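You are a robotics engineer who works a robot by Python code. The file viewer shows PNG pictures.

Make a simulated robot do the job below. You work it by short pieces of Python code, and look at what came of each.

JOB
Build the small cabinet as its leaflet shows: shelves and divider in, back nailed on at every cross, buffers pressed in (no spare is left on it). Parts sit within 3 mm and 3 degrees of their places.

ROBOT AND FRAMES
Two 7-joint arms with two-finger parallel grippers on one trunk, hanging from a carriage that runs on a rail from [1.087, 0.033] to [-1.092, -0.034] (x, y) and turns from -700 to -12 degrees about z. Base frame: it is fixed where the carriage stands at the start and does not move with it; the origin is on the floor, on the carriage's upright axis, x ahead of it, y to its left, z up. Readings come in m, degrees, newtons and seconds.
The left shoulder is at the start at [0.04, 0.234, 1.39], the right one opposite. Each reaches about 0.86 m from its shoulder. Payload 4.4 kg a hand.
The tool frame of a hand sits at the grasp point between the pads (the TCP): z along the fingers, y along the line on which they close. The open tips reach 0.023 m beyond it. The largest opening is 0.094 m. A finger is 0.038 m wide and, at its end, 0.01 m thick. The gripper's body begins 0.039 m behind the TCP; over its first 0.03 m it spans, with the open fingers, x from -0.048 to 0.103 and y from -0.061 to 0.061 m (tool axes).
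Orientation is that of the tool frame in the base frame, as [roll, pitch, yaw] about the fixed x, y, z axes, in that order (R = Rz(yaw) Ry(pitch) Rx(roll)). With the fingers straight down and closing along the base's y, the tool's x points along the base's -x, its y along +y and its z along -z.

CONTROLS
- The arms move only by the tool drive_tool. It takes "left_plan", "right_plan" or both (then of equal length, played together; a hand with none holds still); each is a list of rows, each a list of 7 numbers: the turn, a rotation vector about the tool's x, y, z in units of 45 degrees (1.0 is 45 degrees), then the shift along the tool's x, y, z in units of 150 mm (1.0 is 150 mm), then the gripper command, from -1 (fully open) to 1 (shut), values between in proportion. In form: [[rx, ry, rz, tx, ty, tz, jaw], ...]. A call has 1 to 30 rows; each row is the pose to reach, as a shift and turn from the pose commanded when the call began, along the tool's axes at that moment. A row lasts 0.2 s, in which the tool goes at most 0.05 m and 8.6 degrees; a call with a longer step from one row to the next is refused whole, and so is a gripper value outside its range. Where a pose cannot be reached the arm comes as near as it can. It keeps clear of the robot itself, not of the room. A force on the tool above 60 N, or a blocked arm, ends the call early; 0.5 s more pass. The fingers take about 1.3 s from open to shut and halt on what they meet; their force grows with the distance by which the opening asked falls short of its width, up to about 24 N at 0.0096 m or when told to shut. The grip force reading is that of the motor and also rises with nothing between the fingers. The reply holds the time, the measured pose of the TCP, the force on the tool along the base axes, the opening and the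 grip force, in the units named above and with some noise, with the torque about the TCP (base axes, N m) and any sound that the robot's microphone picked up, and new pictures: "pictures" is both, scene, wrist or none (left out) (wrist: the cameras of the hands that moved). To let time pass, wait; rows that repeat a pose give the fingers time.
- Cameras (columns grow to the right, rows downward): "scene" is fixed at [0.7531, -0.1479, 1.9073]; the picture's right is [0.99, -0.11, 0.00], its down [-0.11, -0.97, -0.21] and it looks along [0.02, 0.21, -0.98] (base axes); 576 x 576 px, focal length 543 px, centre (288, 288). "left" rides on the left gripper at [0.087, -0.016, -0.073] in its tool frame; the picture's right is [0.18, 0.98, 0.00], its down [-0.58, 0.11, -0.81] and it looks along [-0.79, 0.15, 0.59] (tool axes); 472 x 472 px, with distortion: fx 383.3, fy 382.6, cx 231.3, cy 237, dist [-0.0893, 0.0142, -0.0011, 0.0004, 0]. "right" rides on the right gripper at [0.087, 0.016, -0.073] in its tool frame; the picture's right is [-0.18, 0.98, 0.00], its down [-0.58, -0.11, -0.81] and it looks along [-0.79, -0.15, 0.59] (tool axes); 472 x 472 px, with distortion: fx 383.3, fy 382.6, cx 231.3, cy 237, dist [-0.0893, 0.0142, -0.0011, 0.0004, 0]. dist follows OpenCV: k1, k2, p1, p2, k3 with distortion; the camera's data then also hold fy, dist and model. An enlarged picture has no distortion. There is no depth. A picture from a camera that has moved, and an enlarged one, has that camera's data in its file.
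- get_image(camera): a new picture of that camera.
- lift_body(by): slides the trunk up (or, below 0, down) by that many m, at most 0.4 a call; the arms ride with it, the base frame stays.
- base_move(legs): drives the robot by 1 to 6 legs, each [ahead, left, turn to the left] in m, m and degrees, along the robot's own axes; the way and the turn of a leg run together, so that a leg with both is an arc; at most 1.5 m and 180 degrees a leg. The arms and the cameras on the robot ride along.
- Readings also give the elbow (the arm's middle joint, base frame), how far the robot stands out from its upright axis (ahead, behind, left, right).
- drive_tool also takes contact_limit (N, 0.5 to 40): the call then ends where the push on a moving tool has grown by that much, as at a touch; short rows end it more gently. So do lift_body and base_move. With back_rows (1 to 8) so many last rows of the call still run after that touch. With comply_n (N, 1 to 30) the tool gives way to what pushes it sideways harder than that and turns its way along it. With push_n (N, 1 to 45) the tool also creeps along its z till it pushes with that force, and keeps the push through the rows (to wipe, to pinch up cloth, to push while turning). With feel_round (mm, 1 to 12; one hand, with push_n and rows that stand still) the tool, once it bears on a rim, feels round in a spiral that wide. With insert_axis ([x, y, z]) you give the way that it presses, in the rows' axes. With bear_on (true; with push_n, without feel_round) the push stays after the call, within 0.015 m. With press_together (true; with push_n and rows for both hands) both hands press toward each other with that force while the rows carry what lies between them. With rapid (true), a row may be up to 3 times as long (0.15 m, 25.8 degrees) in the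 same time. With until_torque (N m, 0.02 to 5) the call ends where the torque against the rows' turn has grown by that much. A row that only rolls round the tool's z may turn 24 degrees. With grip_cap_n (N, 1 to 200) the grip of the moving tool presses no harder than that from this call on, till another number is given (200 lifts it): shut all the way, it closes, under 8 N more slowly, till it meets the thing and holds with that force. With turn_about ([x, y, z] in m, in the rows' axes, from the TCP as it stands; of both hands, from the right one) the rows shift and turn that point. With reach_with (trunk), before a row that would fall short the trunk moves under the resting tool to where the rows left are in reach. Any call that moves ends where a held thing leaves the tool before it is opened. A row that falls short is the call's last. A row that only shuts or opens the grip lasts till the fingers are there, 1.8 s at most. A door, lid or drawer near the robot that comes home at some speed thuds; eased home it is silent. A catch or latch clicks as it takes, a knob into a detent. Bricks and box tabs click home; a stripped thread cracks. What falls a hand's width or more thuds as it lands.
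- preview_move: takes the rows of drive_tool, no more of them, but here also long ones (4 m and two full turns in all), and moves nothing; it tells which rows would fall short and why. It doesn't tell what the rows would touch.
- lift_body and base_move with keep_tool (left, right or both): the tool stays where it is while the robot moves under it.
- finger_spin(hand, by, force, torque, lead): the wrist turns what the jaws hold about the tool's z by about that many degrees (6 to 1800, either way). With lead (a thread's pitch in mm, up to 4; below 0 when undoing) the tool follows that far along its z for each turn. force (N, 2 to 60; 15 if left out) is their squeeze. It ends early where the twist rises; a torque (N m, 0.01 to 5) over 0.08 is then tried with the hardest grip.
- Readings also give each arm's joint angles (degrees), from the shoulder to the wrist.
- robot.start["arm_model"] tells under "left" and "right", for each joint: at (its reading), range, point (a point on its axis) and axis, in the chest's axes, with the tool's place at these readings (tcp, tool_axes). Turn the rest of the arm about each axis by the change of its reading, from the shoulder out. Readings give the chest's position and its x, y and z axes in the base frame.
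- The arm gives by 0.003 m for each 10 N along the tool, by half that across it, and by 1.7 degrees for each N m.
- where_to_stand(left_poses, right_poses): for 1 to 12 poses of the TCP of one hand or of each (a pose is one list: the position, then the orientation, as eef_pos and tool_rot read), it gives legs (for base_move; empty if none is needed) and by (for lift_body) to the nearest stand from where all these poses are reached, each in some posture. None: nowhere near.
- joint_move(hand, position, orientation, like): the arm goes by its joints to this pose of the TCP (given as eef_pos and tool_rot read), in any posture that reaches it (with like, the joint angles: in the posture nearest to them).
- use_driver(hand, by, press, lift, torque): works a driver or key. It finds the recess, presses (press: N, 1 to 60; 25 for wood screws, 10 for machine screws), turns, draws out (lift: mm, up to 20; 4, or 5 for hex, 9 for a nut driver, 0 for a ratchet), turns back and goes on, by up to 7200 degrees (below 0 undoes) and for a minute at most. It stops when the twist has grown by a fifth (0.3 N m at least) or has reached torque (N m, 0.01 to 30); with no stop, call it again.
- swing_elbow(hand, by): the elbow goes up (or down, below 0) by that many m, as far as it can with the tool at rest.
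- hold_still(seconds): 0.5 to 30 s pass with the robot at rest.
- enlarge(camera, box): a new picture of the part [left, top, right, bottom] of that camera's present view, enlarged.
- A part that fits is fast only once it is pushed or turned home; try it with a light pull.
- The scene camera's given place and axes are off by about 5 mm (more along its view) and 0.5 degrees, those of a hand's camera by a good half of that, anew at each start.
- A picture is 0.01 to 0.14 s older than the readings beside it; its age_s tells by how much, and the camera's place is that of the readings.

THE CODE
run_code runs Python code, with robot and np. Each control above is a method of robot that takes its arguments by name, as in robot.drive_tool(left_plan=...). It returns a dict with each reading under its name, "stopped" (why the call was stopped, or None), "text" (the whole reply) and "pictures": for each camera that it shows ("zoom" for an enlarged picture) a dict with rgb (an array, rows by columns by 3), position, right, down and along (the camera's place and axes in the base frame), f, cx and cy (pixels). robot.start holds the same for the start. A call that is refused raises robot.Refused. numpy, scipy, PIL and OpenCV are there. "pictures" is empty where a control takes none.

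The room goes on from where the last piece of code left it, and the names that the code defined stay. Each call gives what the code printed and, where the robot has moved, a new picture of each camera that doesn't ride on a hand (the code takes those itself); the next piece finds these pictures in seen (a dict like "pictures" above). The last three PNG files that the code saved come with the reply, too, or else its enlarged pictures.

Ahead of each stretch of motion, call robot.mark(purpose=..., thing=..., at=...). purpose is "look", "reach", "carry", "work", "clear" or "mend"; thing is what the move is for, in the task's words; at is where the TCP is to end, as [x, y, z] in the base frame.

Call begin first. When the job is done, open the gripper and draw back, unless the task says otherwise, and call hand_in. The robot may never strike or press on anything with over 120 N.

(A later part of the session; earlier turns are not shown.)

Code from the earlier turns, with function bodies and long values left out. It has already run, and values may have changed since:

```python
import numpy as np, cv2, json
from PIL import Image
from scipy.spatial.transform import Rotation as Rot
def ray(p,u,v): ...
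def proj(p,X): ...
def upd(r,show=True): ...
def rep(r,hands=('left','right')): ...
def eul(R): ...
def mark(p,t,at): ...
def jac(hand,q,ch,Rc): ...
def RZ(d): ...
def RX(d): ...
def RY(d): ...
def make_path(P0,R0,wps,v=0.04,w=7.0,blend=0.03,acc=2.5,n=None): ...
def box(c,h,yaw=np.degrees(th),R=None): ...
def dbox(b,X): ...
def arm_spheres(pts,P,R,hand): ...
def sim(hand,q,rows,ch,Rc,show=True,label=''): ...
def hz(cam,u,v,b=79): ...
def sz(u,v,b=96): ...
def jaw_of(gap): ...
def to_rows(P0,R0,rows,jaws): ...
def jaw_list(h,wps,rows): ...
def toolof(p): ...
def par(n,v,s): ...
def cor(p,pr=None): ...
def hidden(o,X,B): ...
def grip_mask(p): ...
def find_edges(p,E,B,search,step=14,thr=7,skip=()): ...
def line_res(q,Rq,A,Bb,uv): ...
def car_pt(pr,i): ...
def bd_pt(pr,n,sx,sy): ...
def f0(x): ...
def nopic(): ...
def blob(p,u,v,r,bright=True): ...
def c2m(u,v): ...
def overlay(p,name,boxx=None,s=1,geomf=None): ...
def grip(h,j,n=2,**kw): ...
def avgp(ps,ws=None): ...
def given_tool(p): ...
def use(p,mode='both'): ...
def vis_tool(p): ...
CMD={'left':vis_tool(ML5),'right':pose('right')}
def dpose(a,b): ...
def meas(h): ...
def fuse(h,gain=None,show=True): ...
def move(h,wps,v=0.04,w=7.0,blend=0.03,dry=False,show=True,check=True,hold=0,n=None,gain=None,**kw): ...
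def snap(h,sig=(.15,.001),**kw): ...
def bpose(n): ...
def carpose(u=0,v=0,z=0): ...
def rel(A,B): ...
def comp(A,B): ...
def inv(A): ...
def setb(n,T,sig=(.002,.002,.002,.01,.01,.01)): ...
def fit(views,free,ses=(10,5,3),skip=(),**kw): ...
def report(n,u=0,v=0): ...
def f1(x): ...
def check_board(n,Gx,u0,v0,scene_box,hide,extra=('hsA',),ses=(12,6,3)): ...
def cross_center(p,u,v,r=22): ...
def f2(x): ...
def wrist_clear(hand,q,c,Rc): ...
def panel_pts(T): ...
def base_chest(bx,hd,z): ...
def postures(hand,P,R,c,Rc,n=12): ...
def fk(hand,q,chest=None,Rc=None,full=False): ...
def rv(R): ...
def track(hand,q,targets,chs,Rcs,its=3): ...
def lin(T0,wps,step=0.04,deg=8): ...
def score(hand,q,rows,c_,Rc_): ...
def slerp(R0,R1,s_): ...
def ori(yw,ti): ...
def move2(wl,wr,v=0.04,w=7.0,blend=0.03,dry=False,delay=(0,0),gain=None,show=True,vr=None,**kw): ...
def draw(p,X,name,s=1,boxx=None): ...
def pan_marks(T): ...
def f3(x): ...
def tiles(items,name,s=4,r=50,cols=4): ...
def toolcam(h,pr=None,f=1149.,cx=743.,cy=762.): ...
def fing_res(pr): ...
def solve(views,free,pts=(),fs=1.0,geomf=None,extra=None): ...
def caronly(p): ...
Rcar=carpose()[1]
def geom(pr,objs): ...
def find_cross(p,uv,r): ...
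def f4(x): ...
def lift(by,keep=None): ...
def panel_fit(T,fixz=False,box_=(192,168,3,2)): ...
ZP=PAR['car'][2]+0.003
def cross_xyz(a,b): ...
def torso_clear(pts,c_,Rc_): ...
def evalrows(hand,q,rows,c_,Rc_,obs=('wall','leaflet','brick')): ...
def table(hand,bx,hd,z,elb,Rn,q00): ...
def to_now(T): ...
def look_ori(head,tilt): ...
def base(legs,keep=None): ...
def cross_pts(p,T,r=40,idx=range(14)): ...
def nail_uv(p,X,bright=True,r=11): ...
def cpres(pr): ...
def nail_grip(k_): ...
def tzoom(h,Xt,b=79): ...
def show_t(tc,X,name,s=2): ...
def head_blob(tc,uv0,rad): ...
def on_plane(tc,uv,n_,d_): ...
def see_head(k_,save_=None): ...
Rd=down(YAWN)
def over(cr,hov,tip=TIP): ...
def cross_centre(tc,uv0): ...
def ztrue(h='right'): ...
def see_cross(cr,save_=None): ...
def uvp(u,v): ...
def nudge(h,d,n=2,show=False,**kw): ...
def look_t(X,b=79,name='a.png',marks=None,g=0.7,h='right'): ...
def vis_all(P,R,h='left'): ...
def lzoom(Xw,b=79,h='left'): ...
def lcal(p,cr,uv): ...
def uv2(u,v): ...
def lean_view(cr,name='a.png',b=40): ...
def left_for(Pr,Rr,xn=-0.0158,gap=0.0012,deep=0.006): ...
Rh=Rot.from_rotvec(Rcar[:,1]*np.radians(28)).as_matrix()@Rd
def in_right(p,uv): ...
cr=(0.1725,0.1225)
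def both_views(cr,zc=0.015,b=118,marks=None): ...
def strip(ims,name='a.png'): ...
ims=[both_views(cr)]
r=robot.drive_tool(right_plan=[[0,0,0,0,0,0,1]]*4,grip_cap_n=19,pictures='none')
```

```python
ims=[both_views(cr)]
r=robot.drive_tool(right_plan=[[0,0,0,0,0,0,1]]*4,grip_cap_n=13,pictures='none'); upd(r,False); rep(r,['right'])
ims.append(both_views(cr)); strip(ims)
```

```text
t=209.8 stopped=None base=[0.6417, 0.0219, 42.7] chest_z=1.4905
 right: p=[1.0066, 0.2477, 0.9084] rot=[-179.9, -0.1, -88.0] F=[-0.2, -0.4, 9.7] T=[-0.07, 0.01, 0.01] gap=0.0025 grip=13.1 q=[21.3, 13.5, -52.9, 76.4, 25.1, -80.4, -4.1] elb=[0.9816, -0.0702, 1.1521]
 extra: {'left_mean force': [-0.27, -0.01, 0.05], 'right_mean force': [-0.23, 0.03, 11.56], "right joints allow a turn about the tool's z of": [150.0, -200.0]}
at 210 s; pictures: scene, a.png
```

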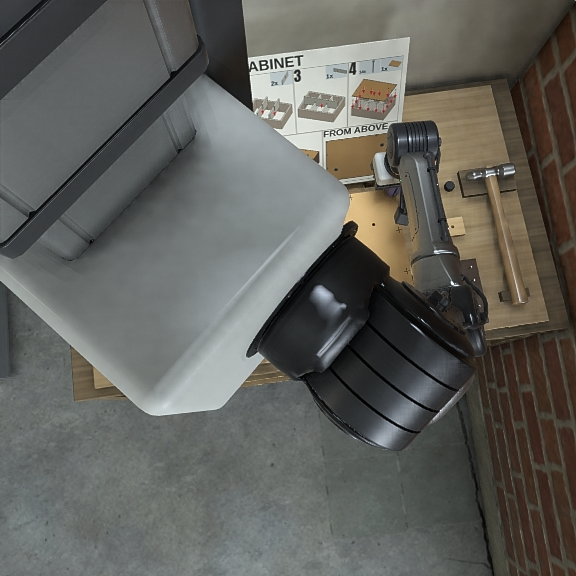

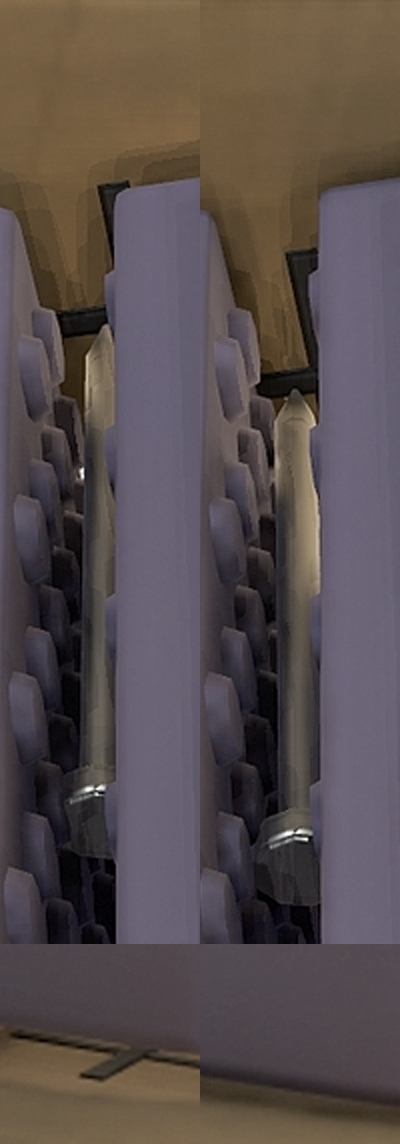

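```python
Rt=Rot.from_rotvec(Rcar[:,1]*np.radians(27)).as_matrix()@Rd
spot=cross_xyz(0.135,0.085); Pt=spot-Rt@[0.0105,-0.0015,0.0335]
mark('mend','nail',Pt)
P,R=CMD['right']
r=move('right',[(P+[0.001,0.002,0.022],Rd),(Pt+[0,0,0.008],Rt),(Pt,Rt)],v=0.025,w=6,blend=0.008,pictures='none',grip_cap_n=200)
z=ztrue(); P,R=CMD['right']; CMD['right']=(np.r_[P[:2],z],R); print('panel along the nail',((z+(R@[0.0105,-0.0015,0])[2]-ZP)/-R[2,2])*1000)
tc=look_t([0.011,0,0.013],118,marks=[[0.0105,-0.0002,0.0335],[0.0105,-0.0002,0.0073]],g=0.8)
pl=lzoom(spot+[0,0,0.008],79); Image.fromarray(pl['rgb'][::-1,::-1]).resize((944,944)).save('b.png')
```

```text
sim 9 rows q [ 18.  16. -44.  76.  51. -86. -17.] elb [ 0.983 -0.093  1.15 ] err 0.0 0.0 margin 28.0 j 6 {}
t=212.1 stopped=None base=[0.6417, 0.0219, 42.7] chest_z=1.4905
 right: p=[0.9823, 0.2104, 0.9145] rot=[153.0, 0.1, -88.2] F=[0.4, 0.0, 0.1] T=[0.01, 0.05, -0.03] gap=0.0022 grip=23.9 q=[18.0, 15.8, -44.0, 75.2, 50.5, -85.7, -16.8] elb=[0.9803, -0.0974, 1.1481]
 extra: {"right joints allow a turn about the tool's z of": [200.0, -160.0]}
  vs cmd: tcp [-0.5 -0.1 -1.1] [ 0.1   0.   -0.03] cam [-0.9  0.4 -2. ] [ 0.27 -0.08 -0.06] fk [-2.1  1.9 -1.6] [0.3  0.01 0.11]
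panel along the nail 32.07020798051719
at 212 s; pictures: scene, a.png, b.png
```

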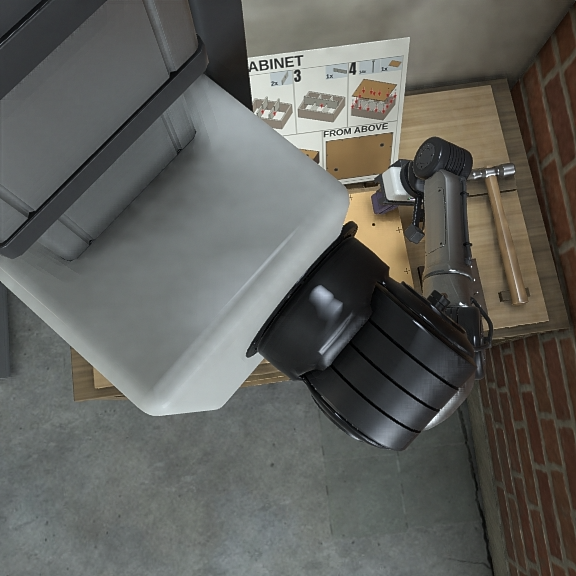

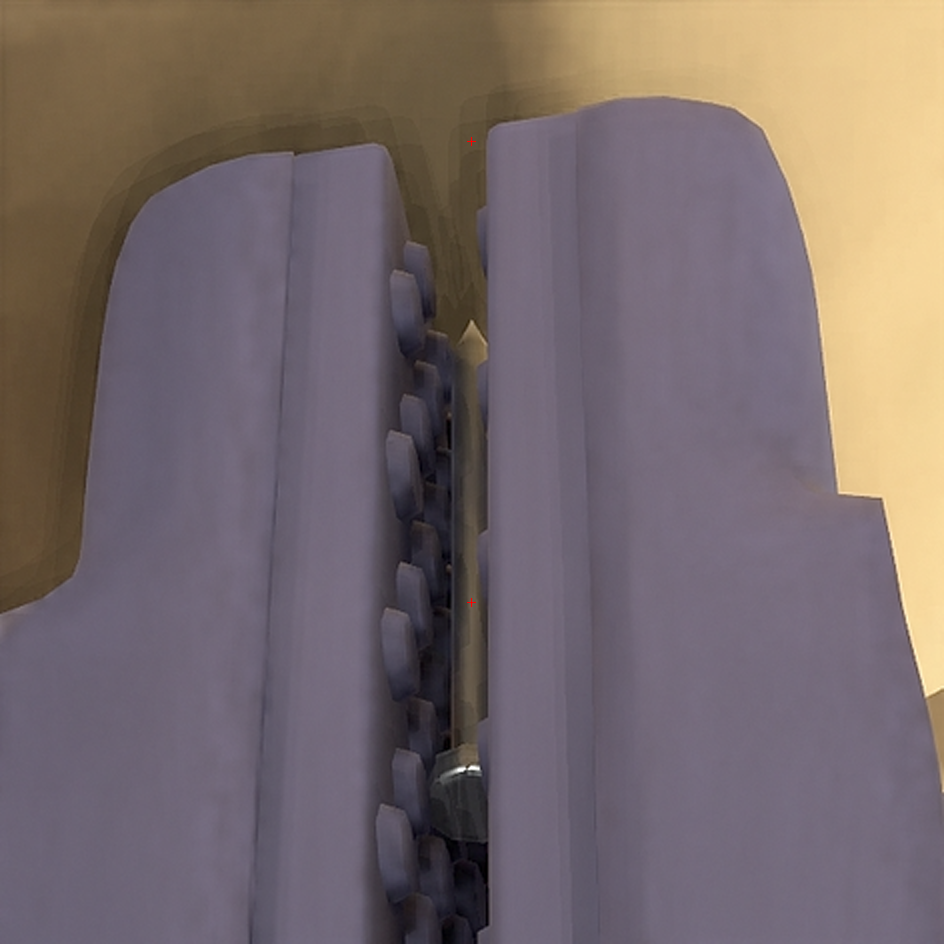

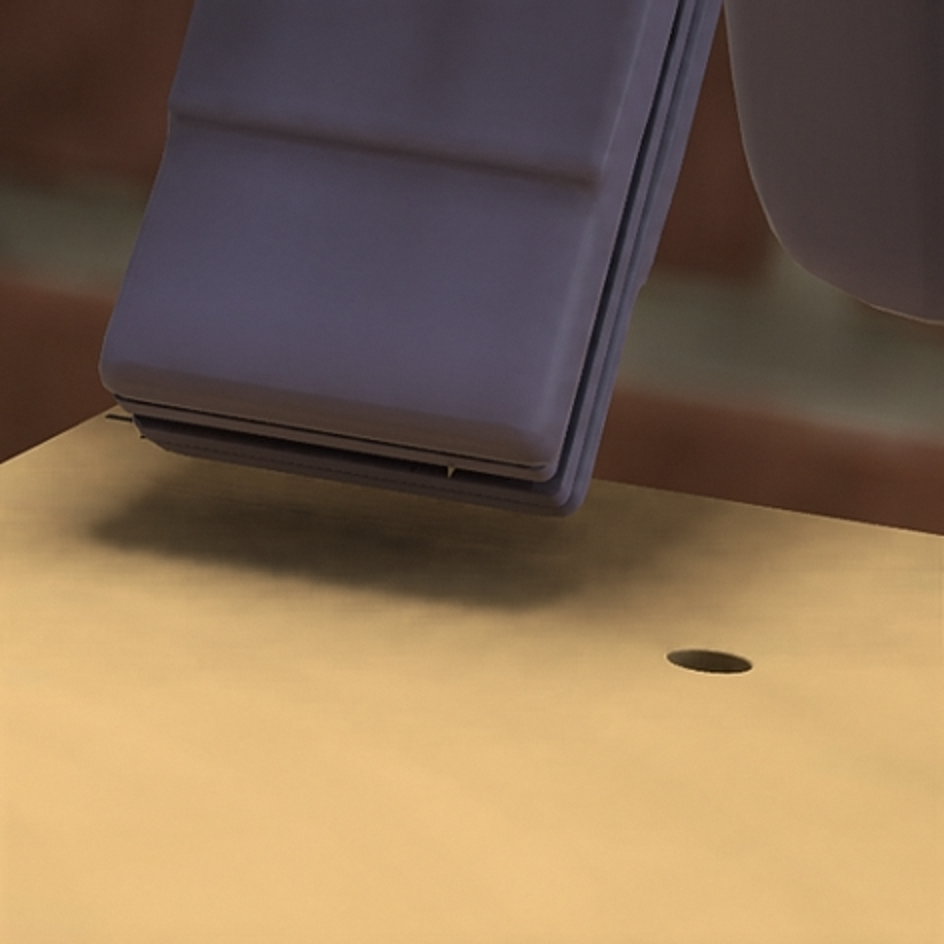

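```python
P,R=CMD['right']
r=move('right',[(P-R[:,2]*0.0015,R)],n=2,check=False,pictures='none',gain=0,show=False)
r=grip('right',jaw_of(0.0056),1,pictures='none')
tc=look_t([0.011,0,0.018],118,marks=[[0.0105,-0.0002,0.0335],[0.0105,-0.0002,0.0073]],g=0.8)
pl=lzoom(spot+[0,0,0.008],79); Image.fromarray(pl['rgb'][::-1,::-1]).resize((944,944)).save('b.png')
```

```text
t=213.5 stopped=None base=[0.6417, 0.0219, 42.7] chest_z=1.4905
 right: p=[0.9825, 0.2115, 0.915] rot=[153.1, 0.1, -88.1] F=[0.0, 0.5, 0.3] T=[0.0, 0.02, 0.01] gap=0.0061 grip=0.1 q=[18.1, 15.9, -43.9, 75.3, 50.6, -85.9, -16.8] elb=[0.9828, -0.096, 1.1495]
 extra: {'left_mean force': [0.18, 0.18, 0.2], 'right_mean force': [-0.06, -0.12, -0.28], "right joints allow a turn about the tool's z of": [210.0, -160.0]}
at 214 s; pictures: scene, a.png, b.png
```

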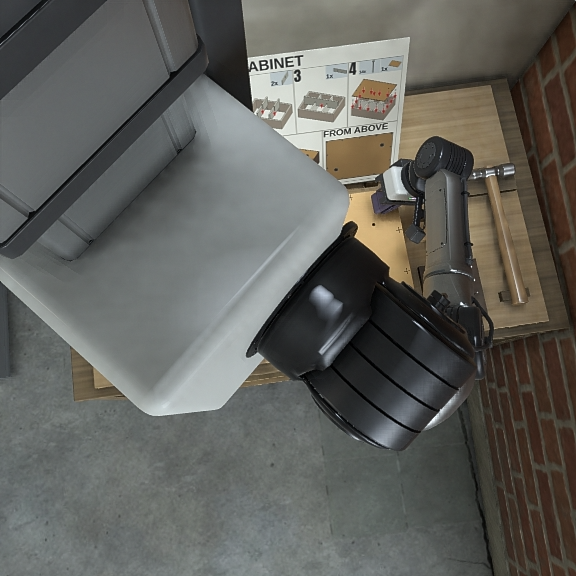

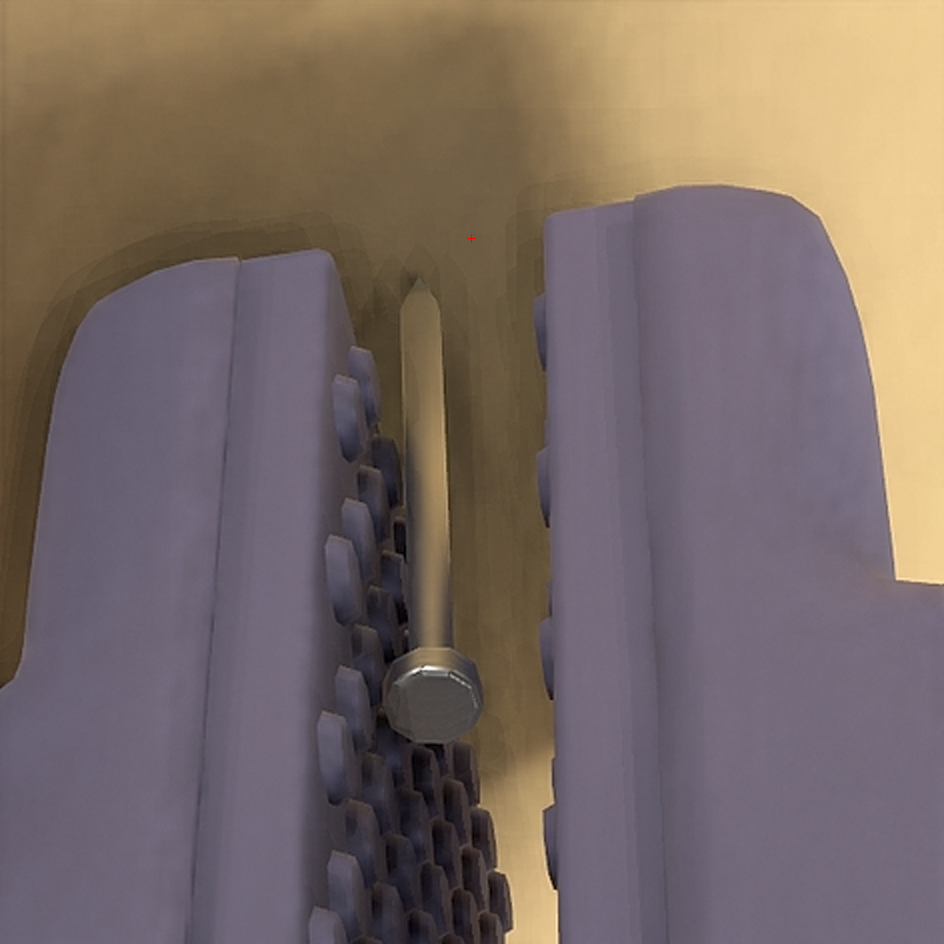

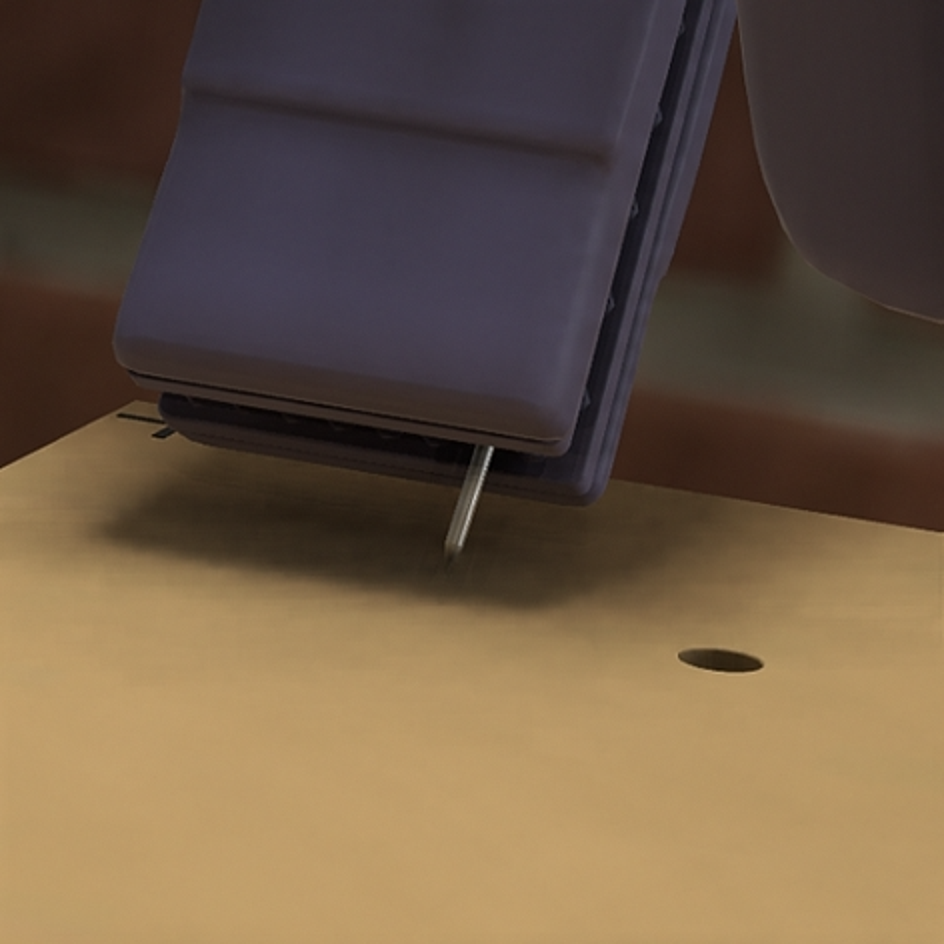

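```python
r=grip('right',1.0,1,pictures='none')
TIP=np.array([0.008,0,0.033])
mark('carry','nail',over(cr,0,TIP))
P,R=CMD['right']
r=move('right',[(P+[0.002,0.002,0.012],R),(over(cr,0.008,TIP),Rd)],v=0.025,w=6,blend=0.006,pictures='none')
X,im,tc,s=see_cross(cr,None)
tc=look_t([0.011,0,0.022],118,marks=[X,[0.0105,-0.0002,0.0335],[0.0105,-0.0002,0.0073]],g=0.8)
pl=lean_view(cr,'b.png',b=40)
```

```text
t=214.1 stopped=None base=[0.6417, 0.0219, 42.7] chest_z=1.4905
 right: p=[0.9825, 0.2115, 0.915] rot=[153.1, 0.1, -88.1] F=[-1.1, -0.4, 0.4] T=[0.0, -0.02, 0.02] gap=0.0023 grip=24.1 q=[18.1, 15.9, -43.9, 75.3, 50.6, -85.9, -16.8] elb=[0.9828, -0.096, 1.1495]
 extra: {'left_mean force': [0.05, -0.32, -0.14], 'right_mean force': [-0.2, 0.18, -0.16], "right joints allow a turn about the tool's z of": [210.0, -160.0]}
sim 8 rows q [ 21.  15. -53.  81.  26. -83.  -3.] elb [ 0.986 -0.074  1.154] err 0.0 0.0 margin 28.0 j 6 {}
t=216.2 stopped=None base=[0.6417, 0.0219, 42.7] chest_z=1.4905
 right: p=[1.0062, 0.2456, 0.9258] rot=[179.8, 0.2, -88.1] F=[0.6, 0.3, 1.2] T=[-0.01, -0.01, -0.01] gap=0.0023 grip=24.2 q=[21.1, 14.8, -52.4, 80.8, 25.8, -83.3, -3.0] elb=[0.986, -0.0737, 1.1521]
 extra: {"right joints allow a turn about the tool's z of": [150.0, -200.0]}
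  vs cmd: tcp [ 0.9 -0.6 -0.3] [0.19 0.21 0.08] cam [ 0.5 -1.2  0.2] [ 0.24  0.16 -0.12] fk [0.3 0.6 0.6] [0.18 0.12 0.03]
cross in tool [ 7.8 -0.8 41.1] expected [ 7.8  0.1 41.1] score 0.79
at 216 s; pictures: scene, a.png, b.png
```

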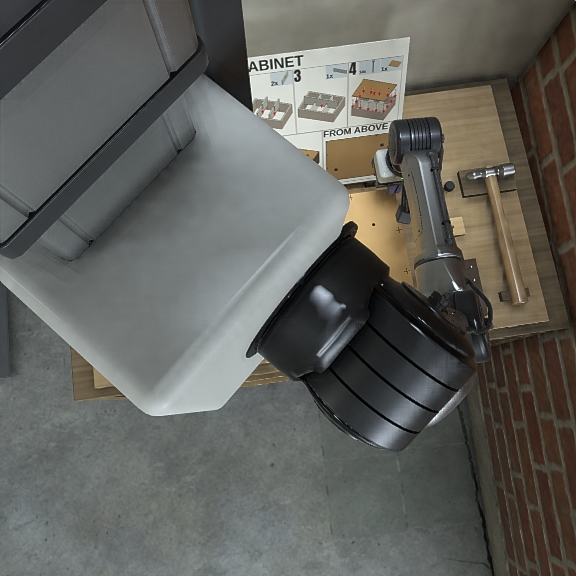

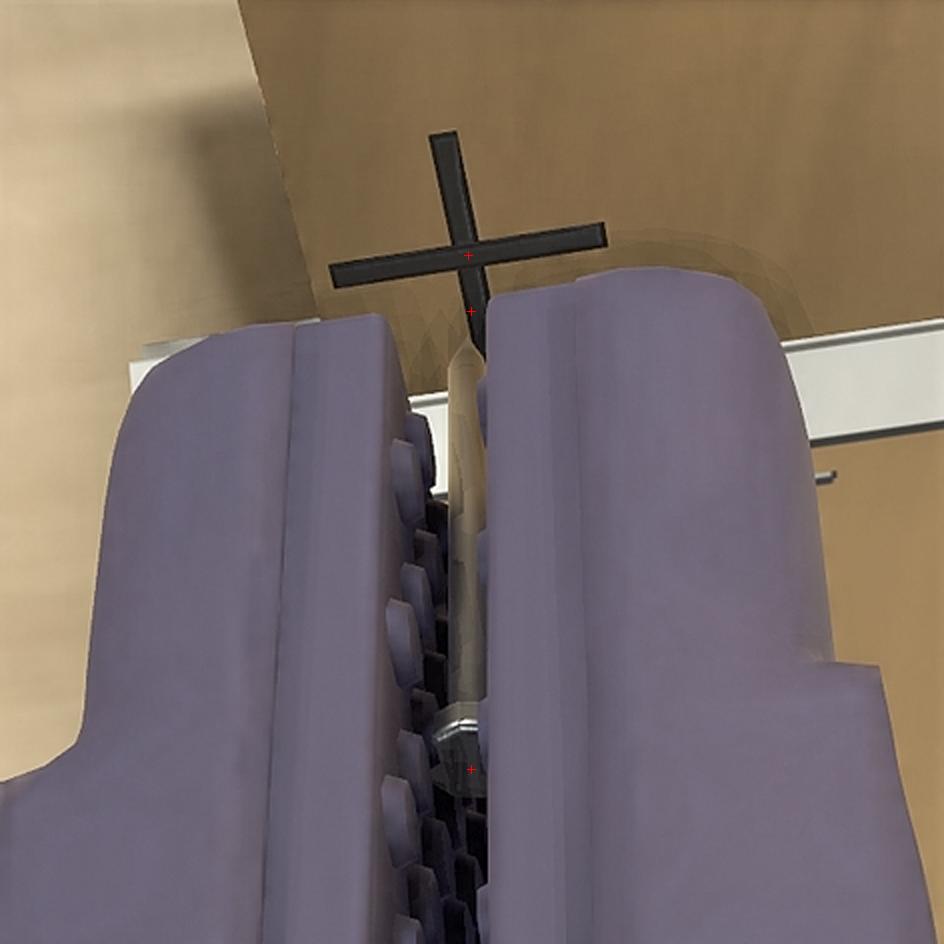

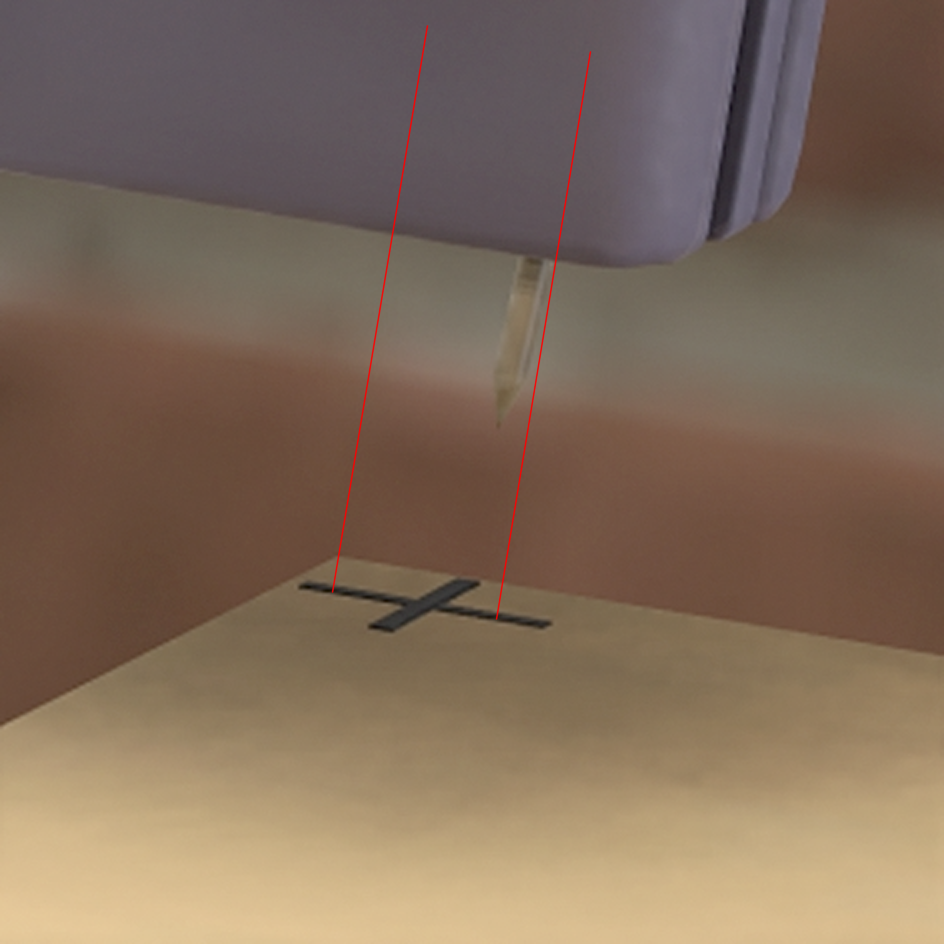

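```python
def flip(u,v): return uv2(943-u,943-v)
def tip_from(tc,uvr,pl,uvl_tip,uvl_cross,Xc,cr):
    R=CMD['right'][1]; P=cross_xyz(*cr)-R@Xc
    q=lcal(pl,cr,uvl_cross); o2,d2=ray(q,*uvl_tip); o2=R.T@(o2-P); d2=R.T@d2; o1,d1=ray(tc,*uvr)
    A=np.zeros((3,3));b=np.zeros(3)
    for o,d in((o1,d1),(o2,d2)): d=d/np.linalg.norm(d); M=np.eye(3)-np.outer(d,d); A+=M; b+=M@o
    return np.linalg.solve(A,b)
T_=tip_from(tc,uv2(470,340),pl,flip(498,428),flip(425,605),X,cr); print(T_*1000)
print('head',on_plane(tc,uv2(467,760),np.array([0,0,1.]),T_[2]-0.0262)*1000)
```

```text
[ 9.9061 -0.3778 32.5903]
head [11.8433 -0.0878  6.3903]
at 216 s; pictures: none, as the robot has not moved
```

```python
TIP=T_; P,R=CMD['right']; d=R@np.r_[(X-TIP)[:2]*0.75,0]
mark('work','nail',P+d-[0,0,0.011])
r=move('right',[(P+d+[0,0,-0.005],R),(P+d+[0,0,-0.012],R)],n=5,blend=0.002,check=False,contact_limit=3,pictures='none',show=False)
def both_views(cr,zc=0.019,b=118,marks=None):
    tc=tzoom('right',np.array([0.012,0,zc]),b); a=np.clip((tc['rgb']/255.)**0.8*255,0,255).astype(np.uint8)
    a=cv2.resize(a,None,fx=2,fy=2,interpolation=cv2.INTER_CUBIC)
    if marks is not None:
        for u,v in proj(tc,marks): cv2.drawMarker(a,(int((u+.5)*2),int((v+.5)*2)),(255,0,0),cv2.MARKER_CROSS,9,1)
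    a=a[80:920,380:580]
    p=lzoom(cross_xyz(*cr)+[0,0,0.003],40); b_=cv2.resize(np.clip((p['rgb']/255.)**0.7*255,0,255).astype(np.uint8),None,fx=2,fy=2,interpolation=cv2.INTER_CUBIC)[::-1,::-1]
    u,v=943-proj(p,cross_xyz(*cr))[0]*2; u,v=int(np.clip(u,100,843)),int(np.clip(v,260,873))
    return np.vstack([a,b_[v-260:v+70,u-100:u+100]])
MK=[[0.0113,-0.0002,0.0315],[0.0113,-0.0002,0.0053]]
ims=[both_views(cr,marks=MK)]; print(r['stopped'] is not None,r['right_eef_pos'])
def step(d,n=2):
    r=nudge('right',d,n=n,hold=2); print(d,'F',r['right_mean force'],'p',r['right_eef_pos'],'gap',r['right_finger_gap'],'T',r['right_wrist_torque']); ims.append(both_views(cr,marks=MK)); return r
r=step([0.0,0.6,4.5])
strip(ims)
```

```text
True [1.0059, 0.2473, 0.9179]
[0.0, 0.6, 4.5] F [1.07, -1.1, 10.14] p [1.0056, 0.2474, 0.9176] gap 0.0023 T [-0.16, -0.01, 0.01]
at 219 s; pictures: scene, a.png
```

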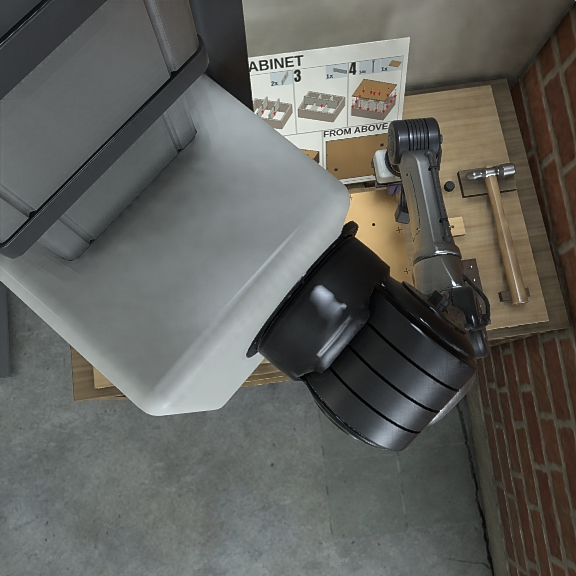

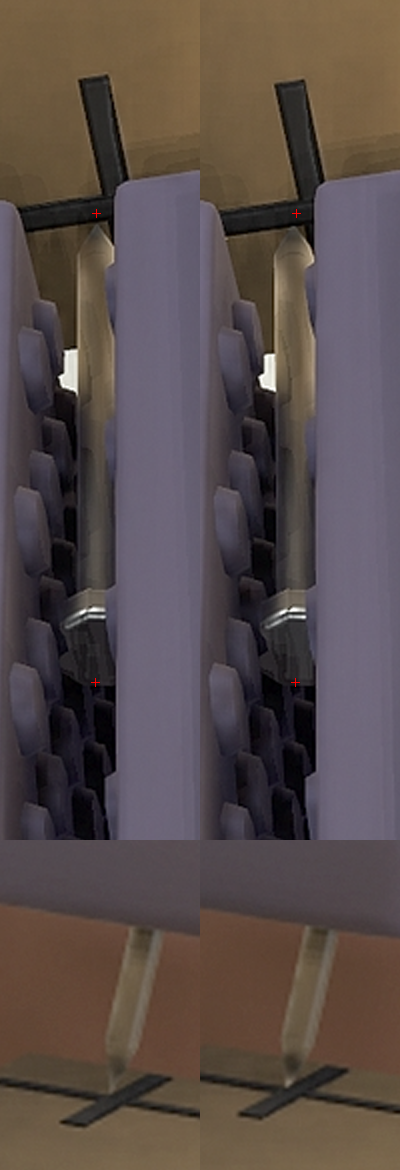

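```python
r=step([0.5,0.3,4.0],3)
strip(ims)
```

```text
[0.5, 0.3, 4.0] F [0.46, 0.03, 17.54] p [1.0064, 0.2486, 0.9167] gap 0.0023 T [-0.19, -0.01, 0.0]
at 220 s; pictures: scene, a.png
```

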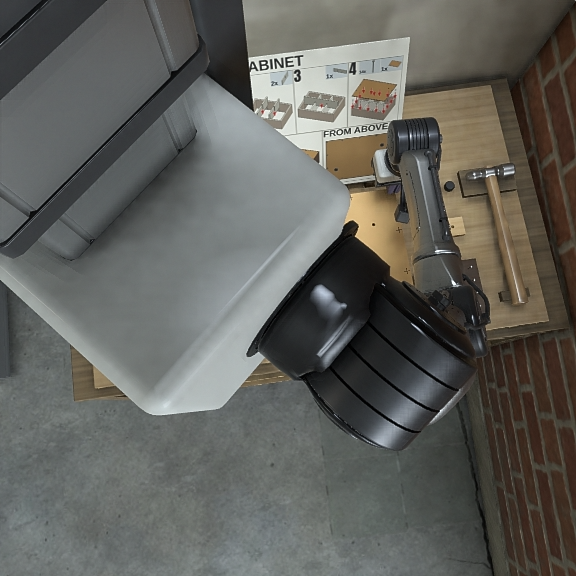

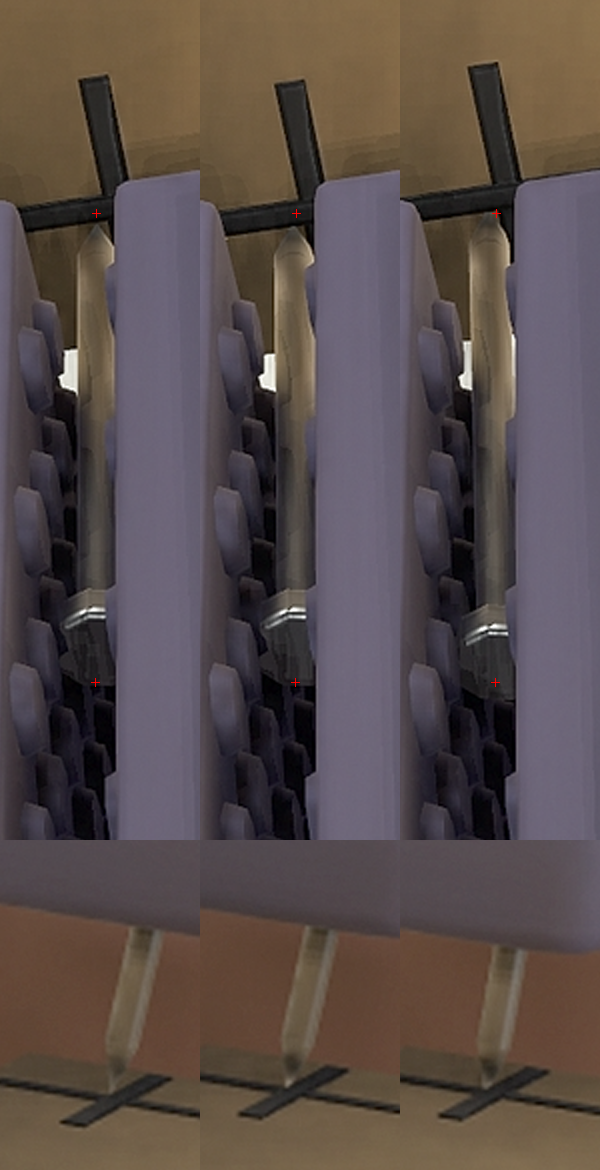

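```python
r=step([0.4,0.2,1.5],2)
strip(ims[-2:])
```

```text
[0.4, 0.2, 1.5] F [0.15, 0.11, 18.93] p [1.0063, 0.2491, 0.9147] gap 0.0023 T [-0.2, -0.01, 0.02]
at 221 s; pictures: scene, a.png
```

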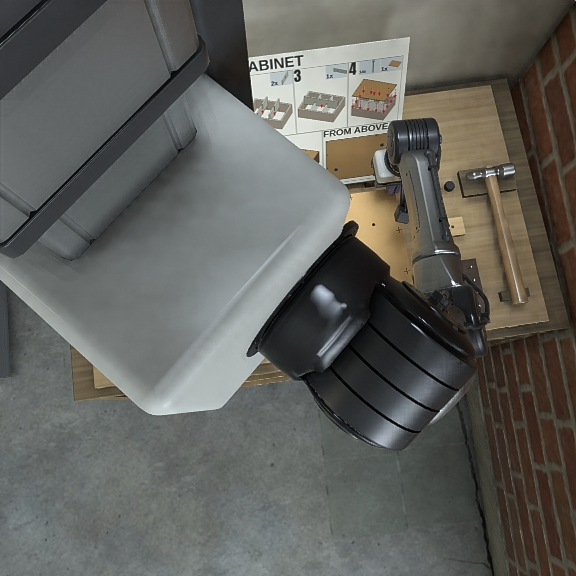

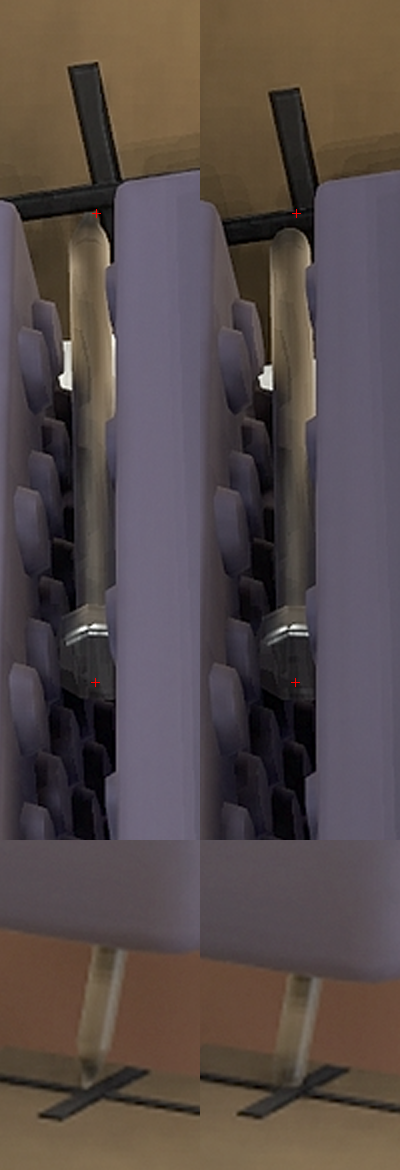

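```python
r=step([0.4,0.3,1.6],2)
strip(ims[-2:])
```

```text
[0.4, 0.3, 1.6] F [-0.12, -0.96, 20.85] p [1.0064, 0.2492, 0.9144] gap 0.0023 T [-0.22, -0.05, 0.01]
at 221 s; pictures: scene, a.png
```

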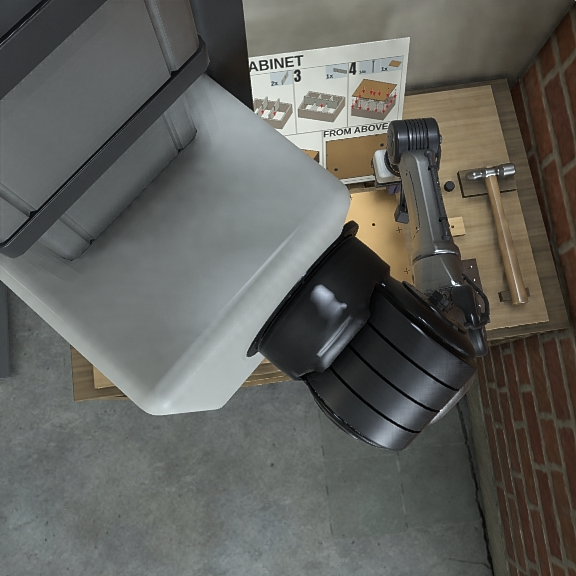

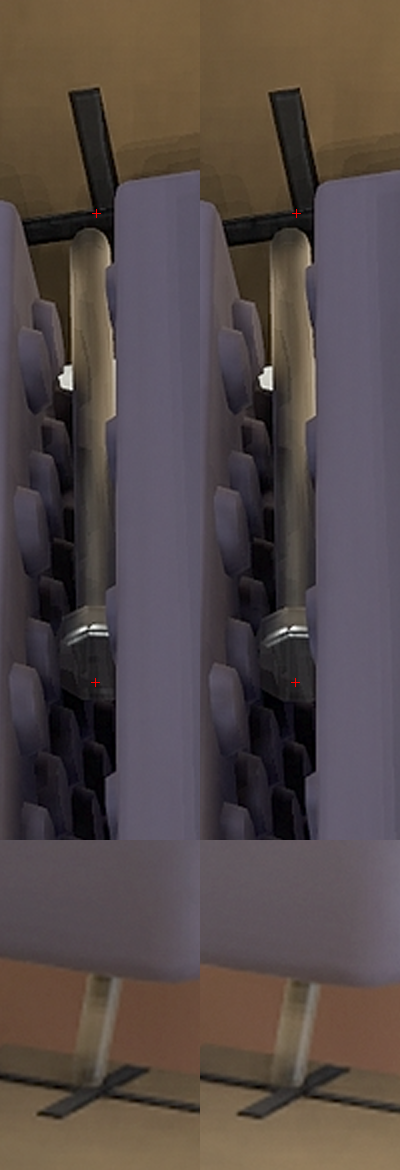

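```python
mark('clear','nail',CMD['right'][0]+[0,0,0.05])
r=step([-2.3,-1.1,-8.0],3)
r=grip('right',jaw_of(0.012),1,pictures='none'); ims.append(both_views(cr,marks=MK))
strip(ims[-3:])
```

```text
[-2.3, -1.1, -8.0] F [2.26, 0.64, 3.88] p [1.006, 0.2491, 0.9145] gap 0.0023 T [-0.01, -0.03, 0.02]
t=223.7 stopped=None base=[0.6417, 0.0219, 42.7] chest_z=1.4908
 right: p=[1.0059, 0.2499, 0.9153] rot=[-179.9, 0.3, -88.1] F=[-0.4, 0.1, -0.4] T=[-0.03, 0.02, -0.02] gap=0.0123 grip=0.1 q=[21.3, 13.7, -52.8, 77.9, 25.1, -81.4, -3.4] elb=[0.9803, -0.0696, 1.1526]
 extra: {'left_mean force': [0.01, 0.03, 0.05], 'right_mean force': [0.06, -0.01, -0.23], "right joints allow a turn about the tool's z of": [150.0, -200.0]}
at 224 s; pictures: scene, a.png
```

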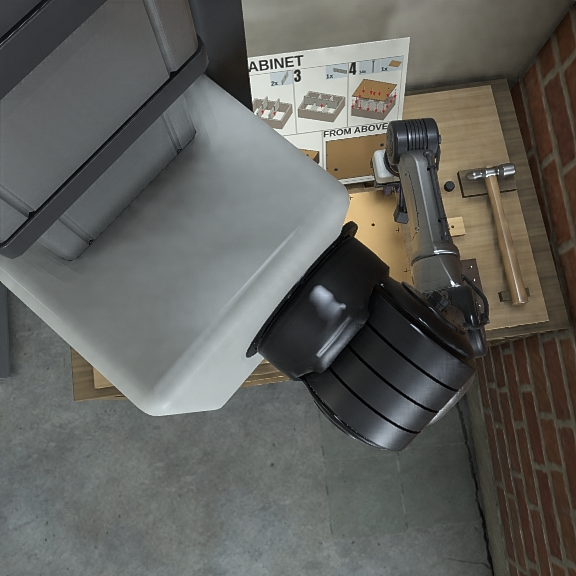

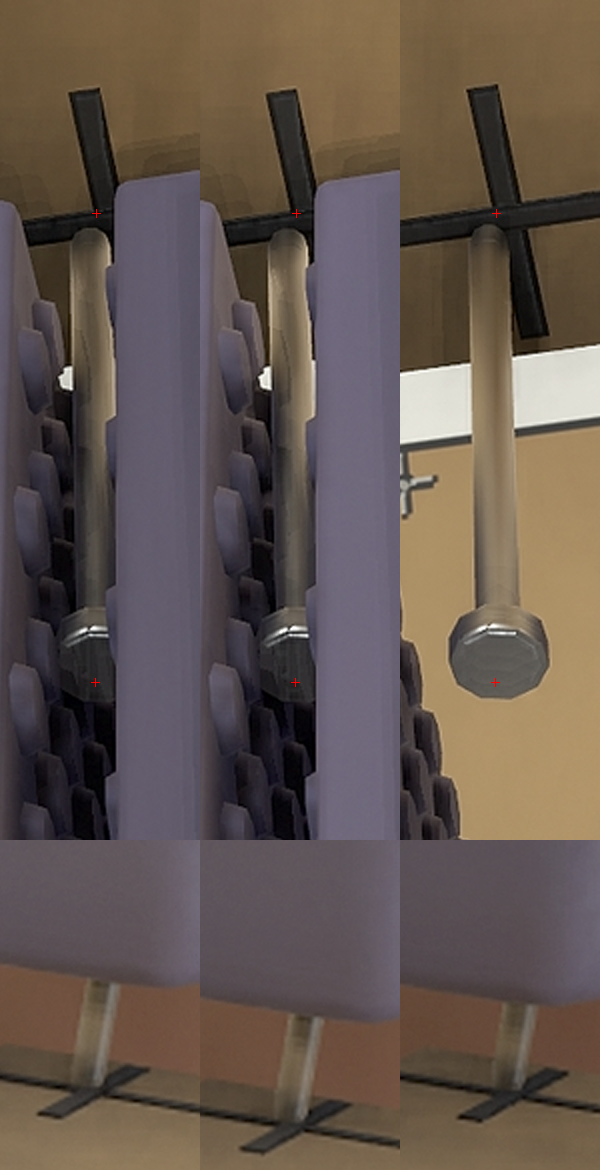

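```python
STAND={(0.1725,0.1225):1}
Ph=np.array([0.945,0.135,1.025]); HL=np.array([-0.039,0.0,0.017])   # head in the left tool
def left_giving(Pr,Rr,hz_=0.007):
    zl=-Rr[:,1]; xl=Rr[:,2]; Rl=np.stack([xl,np.cross(zl,xl),zl],1)
    return Pr+Rr@[0.0115,0,hz_]-Rl@HL,Rl
Pl_,Rl_=left_giving(Ph,Rh); print(Pl_)
mark('reach','nail',Ph)
Pr,Rr=CMD['right']
r=move2([(Pl_-Rl_[:,2]*0.03+[0,0,0.0],Rl_),(Pl_,Rl_)],[(Pr+[0,0,0.035],Rr),(Ph-Rh[:,2]*0.024+[0.005,0.02,-0.005],Rh),(Ph-Rh[:,2]*0.024,Rh)],v=0.03,blend=0.012,pictures='none')
Pl,Rl=avgp(list(meas('left'))); Pr,Rr=avgp(list(meas('right')))
Xh=Rr.T@(Pl+Rl@HL-Pr); Xe=Rr.T@(Pl+Rl@[-0.0186,0,0.017]-Pr); print(Xh*1000)
tr=look_t((Xh+Xe)/2,118,g=0.8,marks=[Xh,Xe])
```

```text
[0.9088 0.1223 0.9924]
sim left 9 rows q [-18.   3. -48.  99. -26. -24.  17.] elb [0.446 0.152 1.127] err 0.0 0.0 margin 26.0 j 2 {'carcass': (0.036, 'cam')}
sim right 9 rows q [   9.   28.  -38.  111.   56. -102.   -0.] elb [ 0.994 -0.185  1.159] err 0.0 0.0 margin 13.0 j 6 {}
arm to arm 0.062
t=226.0 stopped=None base=[0.6417, 0.0219, 42.7] chest_z=1.4905
 left: p=[0.9092, 0.1236, 0.9929] rot=[-179.9, 61.8, -178.2] F=[-0.1, 0.2, 0.7] T=[-0.01, -0.03, 0.01] gap=0.0008 grip=24.5 q=[-17.5, 2.5, -47.6, 99.2, -24.9, -24.5, 15.6] elb=[0.4466, 0.1501, 1.1259]
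 right: p=[0.9541, 0.1351, 1.0452] rot=[152.3, 0.0, -88.2] F=[-0.9, -0.5, -0.6] T=[-0.02, -0.02, 0.03] gap=0.0123 grip=0.1 q=[11.3, 30.0, -41.0, 111.4, 58.4, -98.9, 1.3] elb=[1.0083, -0.1891, 1.1652]
 extra: {"left joints allow a turn about the tool's z of": [290.0, -70.0], "right joints allow a turn about the tool's z of": [180.0, -180.0]}
  vs cmd: tcp [0.4 1.3 0.5] [-0.05  0.2  -0.11] cam [-0.3  1.5  1.3] [-0.13  0.17  0.  ] fk [1.2 0.6 1.4] [-0.08  0.22 -0.09]
  vs cmd: tcp [-2.2 -0.3 -1. ] [ 0.01 -0.3  -0.03] cam [-2.3 -1.2  0.2] [ 0.17 -0.21 -0.22] fk [-0.3 -0.8 -1. ] [ 0.05 -0.19  0.03]
[ 9.7401 -1.0653 28.6277]
at 226 s; pictures: scene, a.png
```

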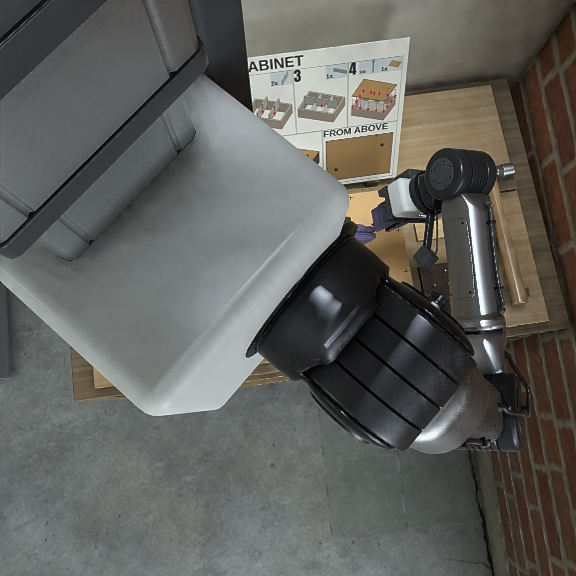

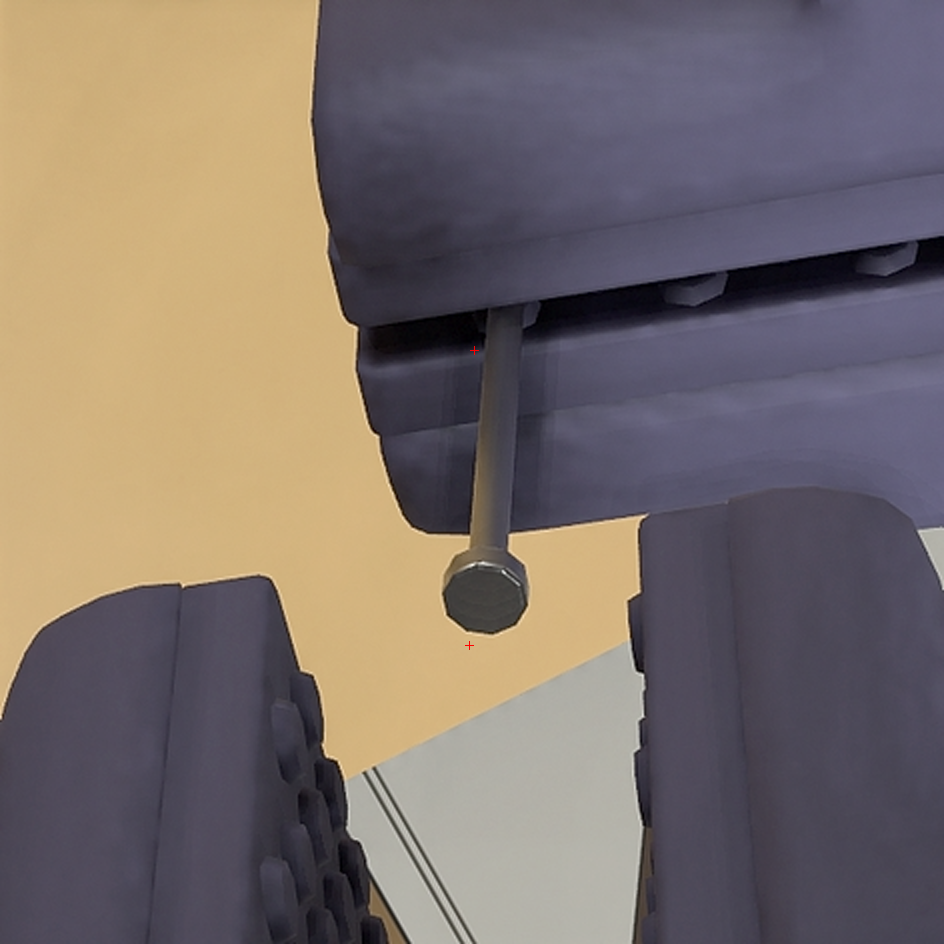

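```python
Xs=on_plane(tr,uv2(486,599),np.array([0,0,1.]),0.0293); print(Xs*1000)
d=(Xs-[0.0115,0.0002,0.0073])*1000; d[:2]*=0.75
r=nudge('right',d,n=4,show=True)
Pl,Rl=avgp(list(meas('left'))); Pr,Rr=avgp(list(meas('right'))); print(Rr.T@(Pl+Rl@HL-Pr)*1000)
tr=look_t([0.0115,0,0.016],118,g=0.8,marks=[[0.0115,0,0.0073],[0.0115,0,0.027]])
tl=look_t([-0.0186,0.0,0.02],160,h='left',name='b.png',g=0.7)
```

```text
[11.3277 -0.0891 29.3   ]
t=227.0 stopped=None base=[0.6417, 0.0219, 42.7] chest_z=1.4905
 right: p=[0.945, 0.1344, 1.0264] rot=[152.2, 0.0, -88.2] F=[0.1, -0.4, -0.9] T=[-0.01, 0.02, 0.0] gap=0.0123 grip=0.1 q=[10.2, 29.2, -42.2, 109.5, 56.5, -96.6, 0.3] elb=[0.9972, -0.189, 1.1628]
 extra: {"right joints allow a turn about the tool's z of": [190.0, -180.0]}
  vs cmd: tcp [-0.7 -0.6 -0.2] [-0.01 -0.15 -0.  ] cam [-0.9 -0.7 -0.1] [ 0.09 -0.1  -0.11] fk [1.2 0.3 0.2] [ 0.12 -0.11 -0.13]
[10.0701 -0.0354  7.7358]
at 227 s; pictures: scene, a.png, b.png
```

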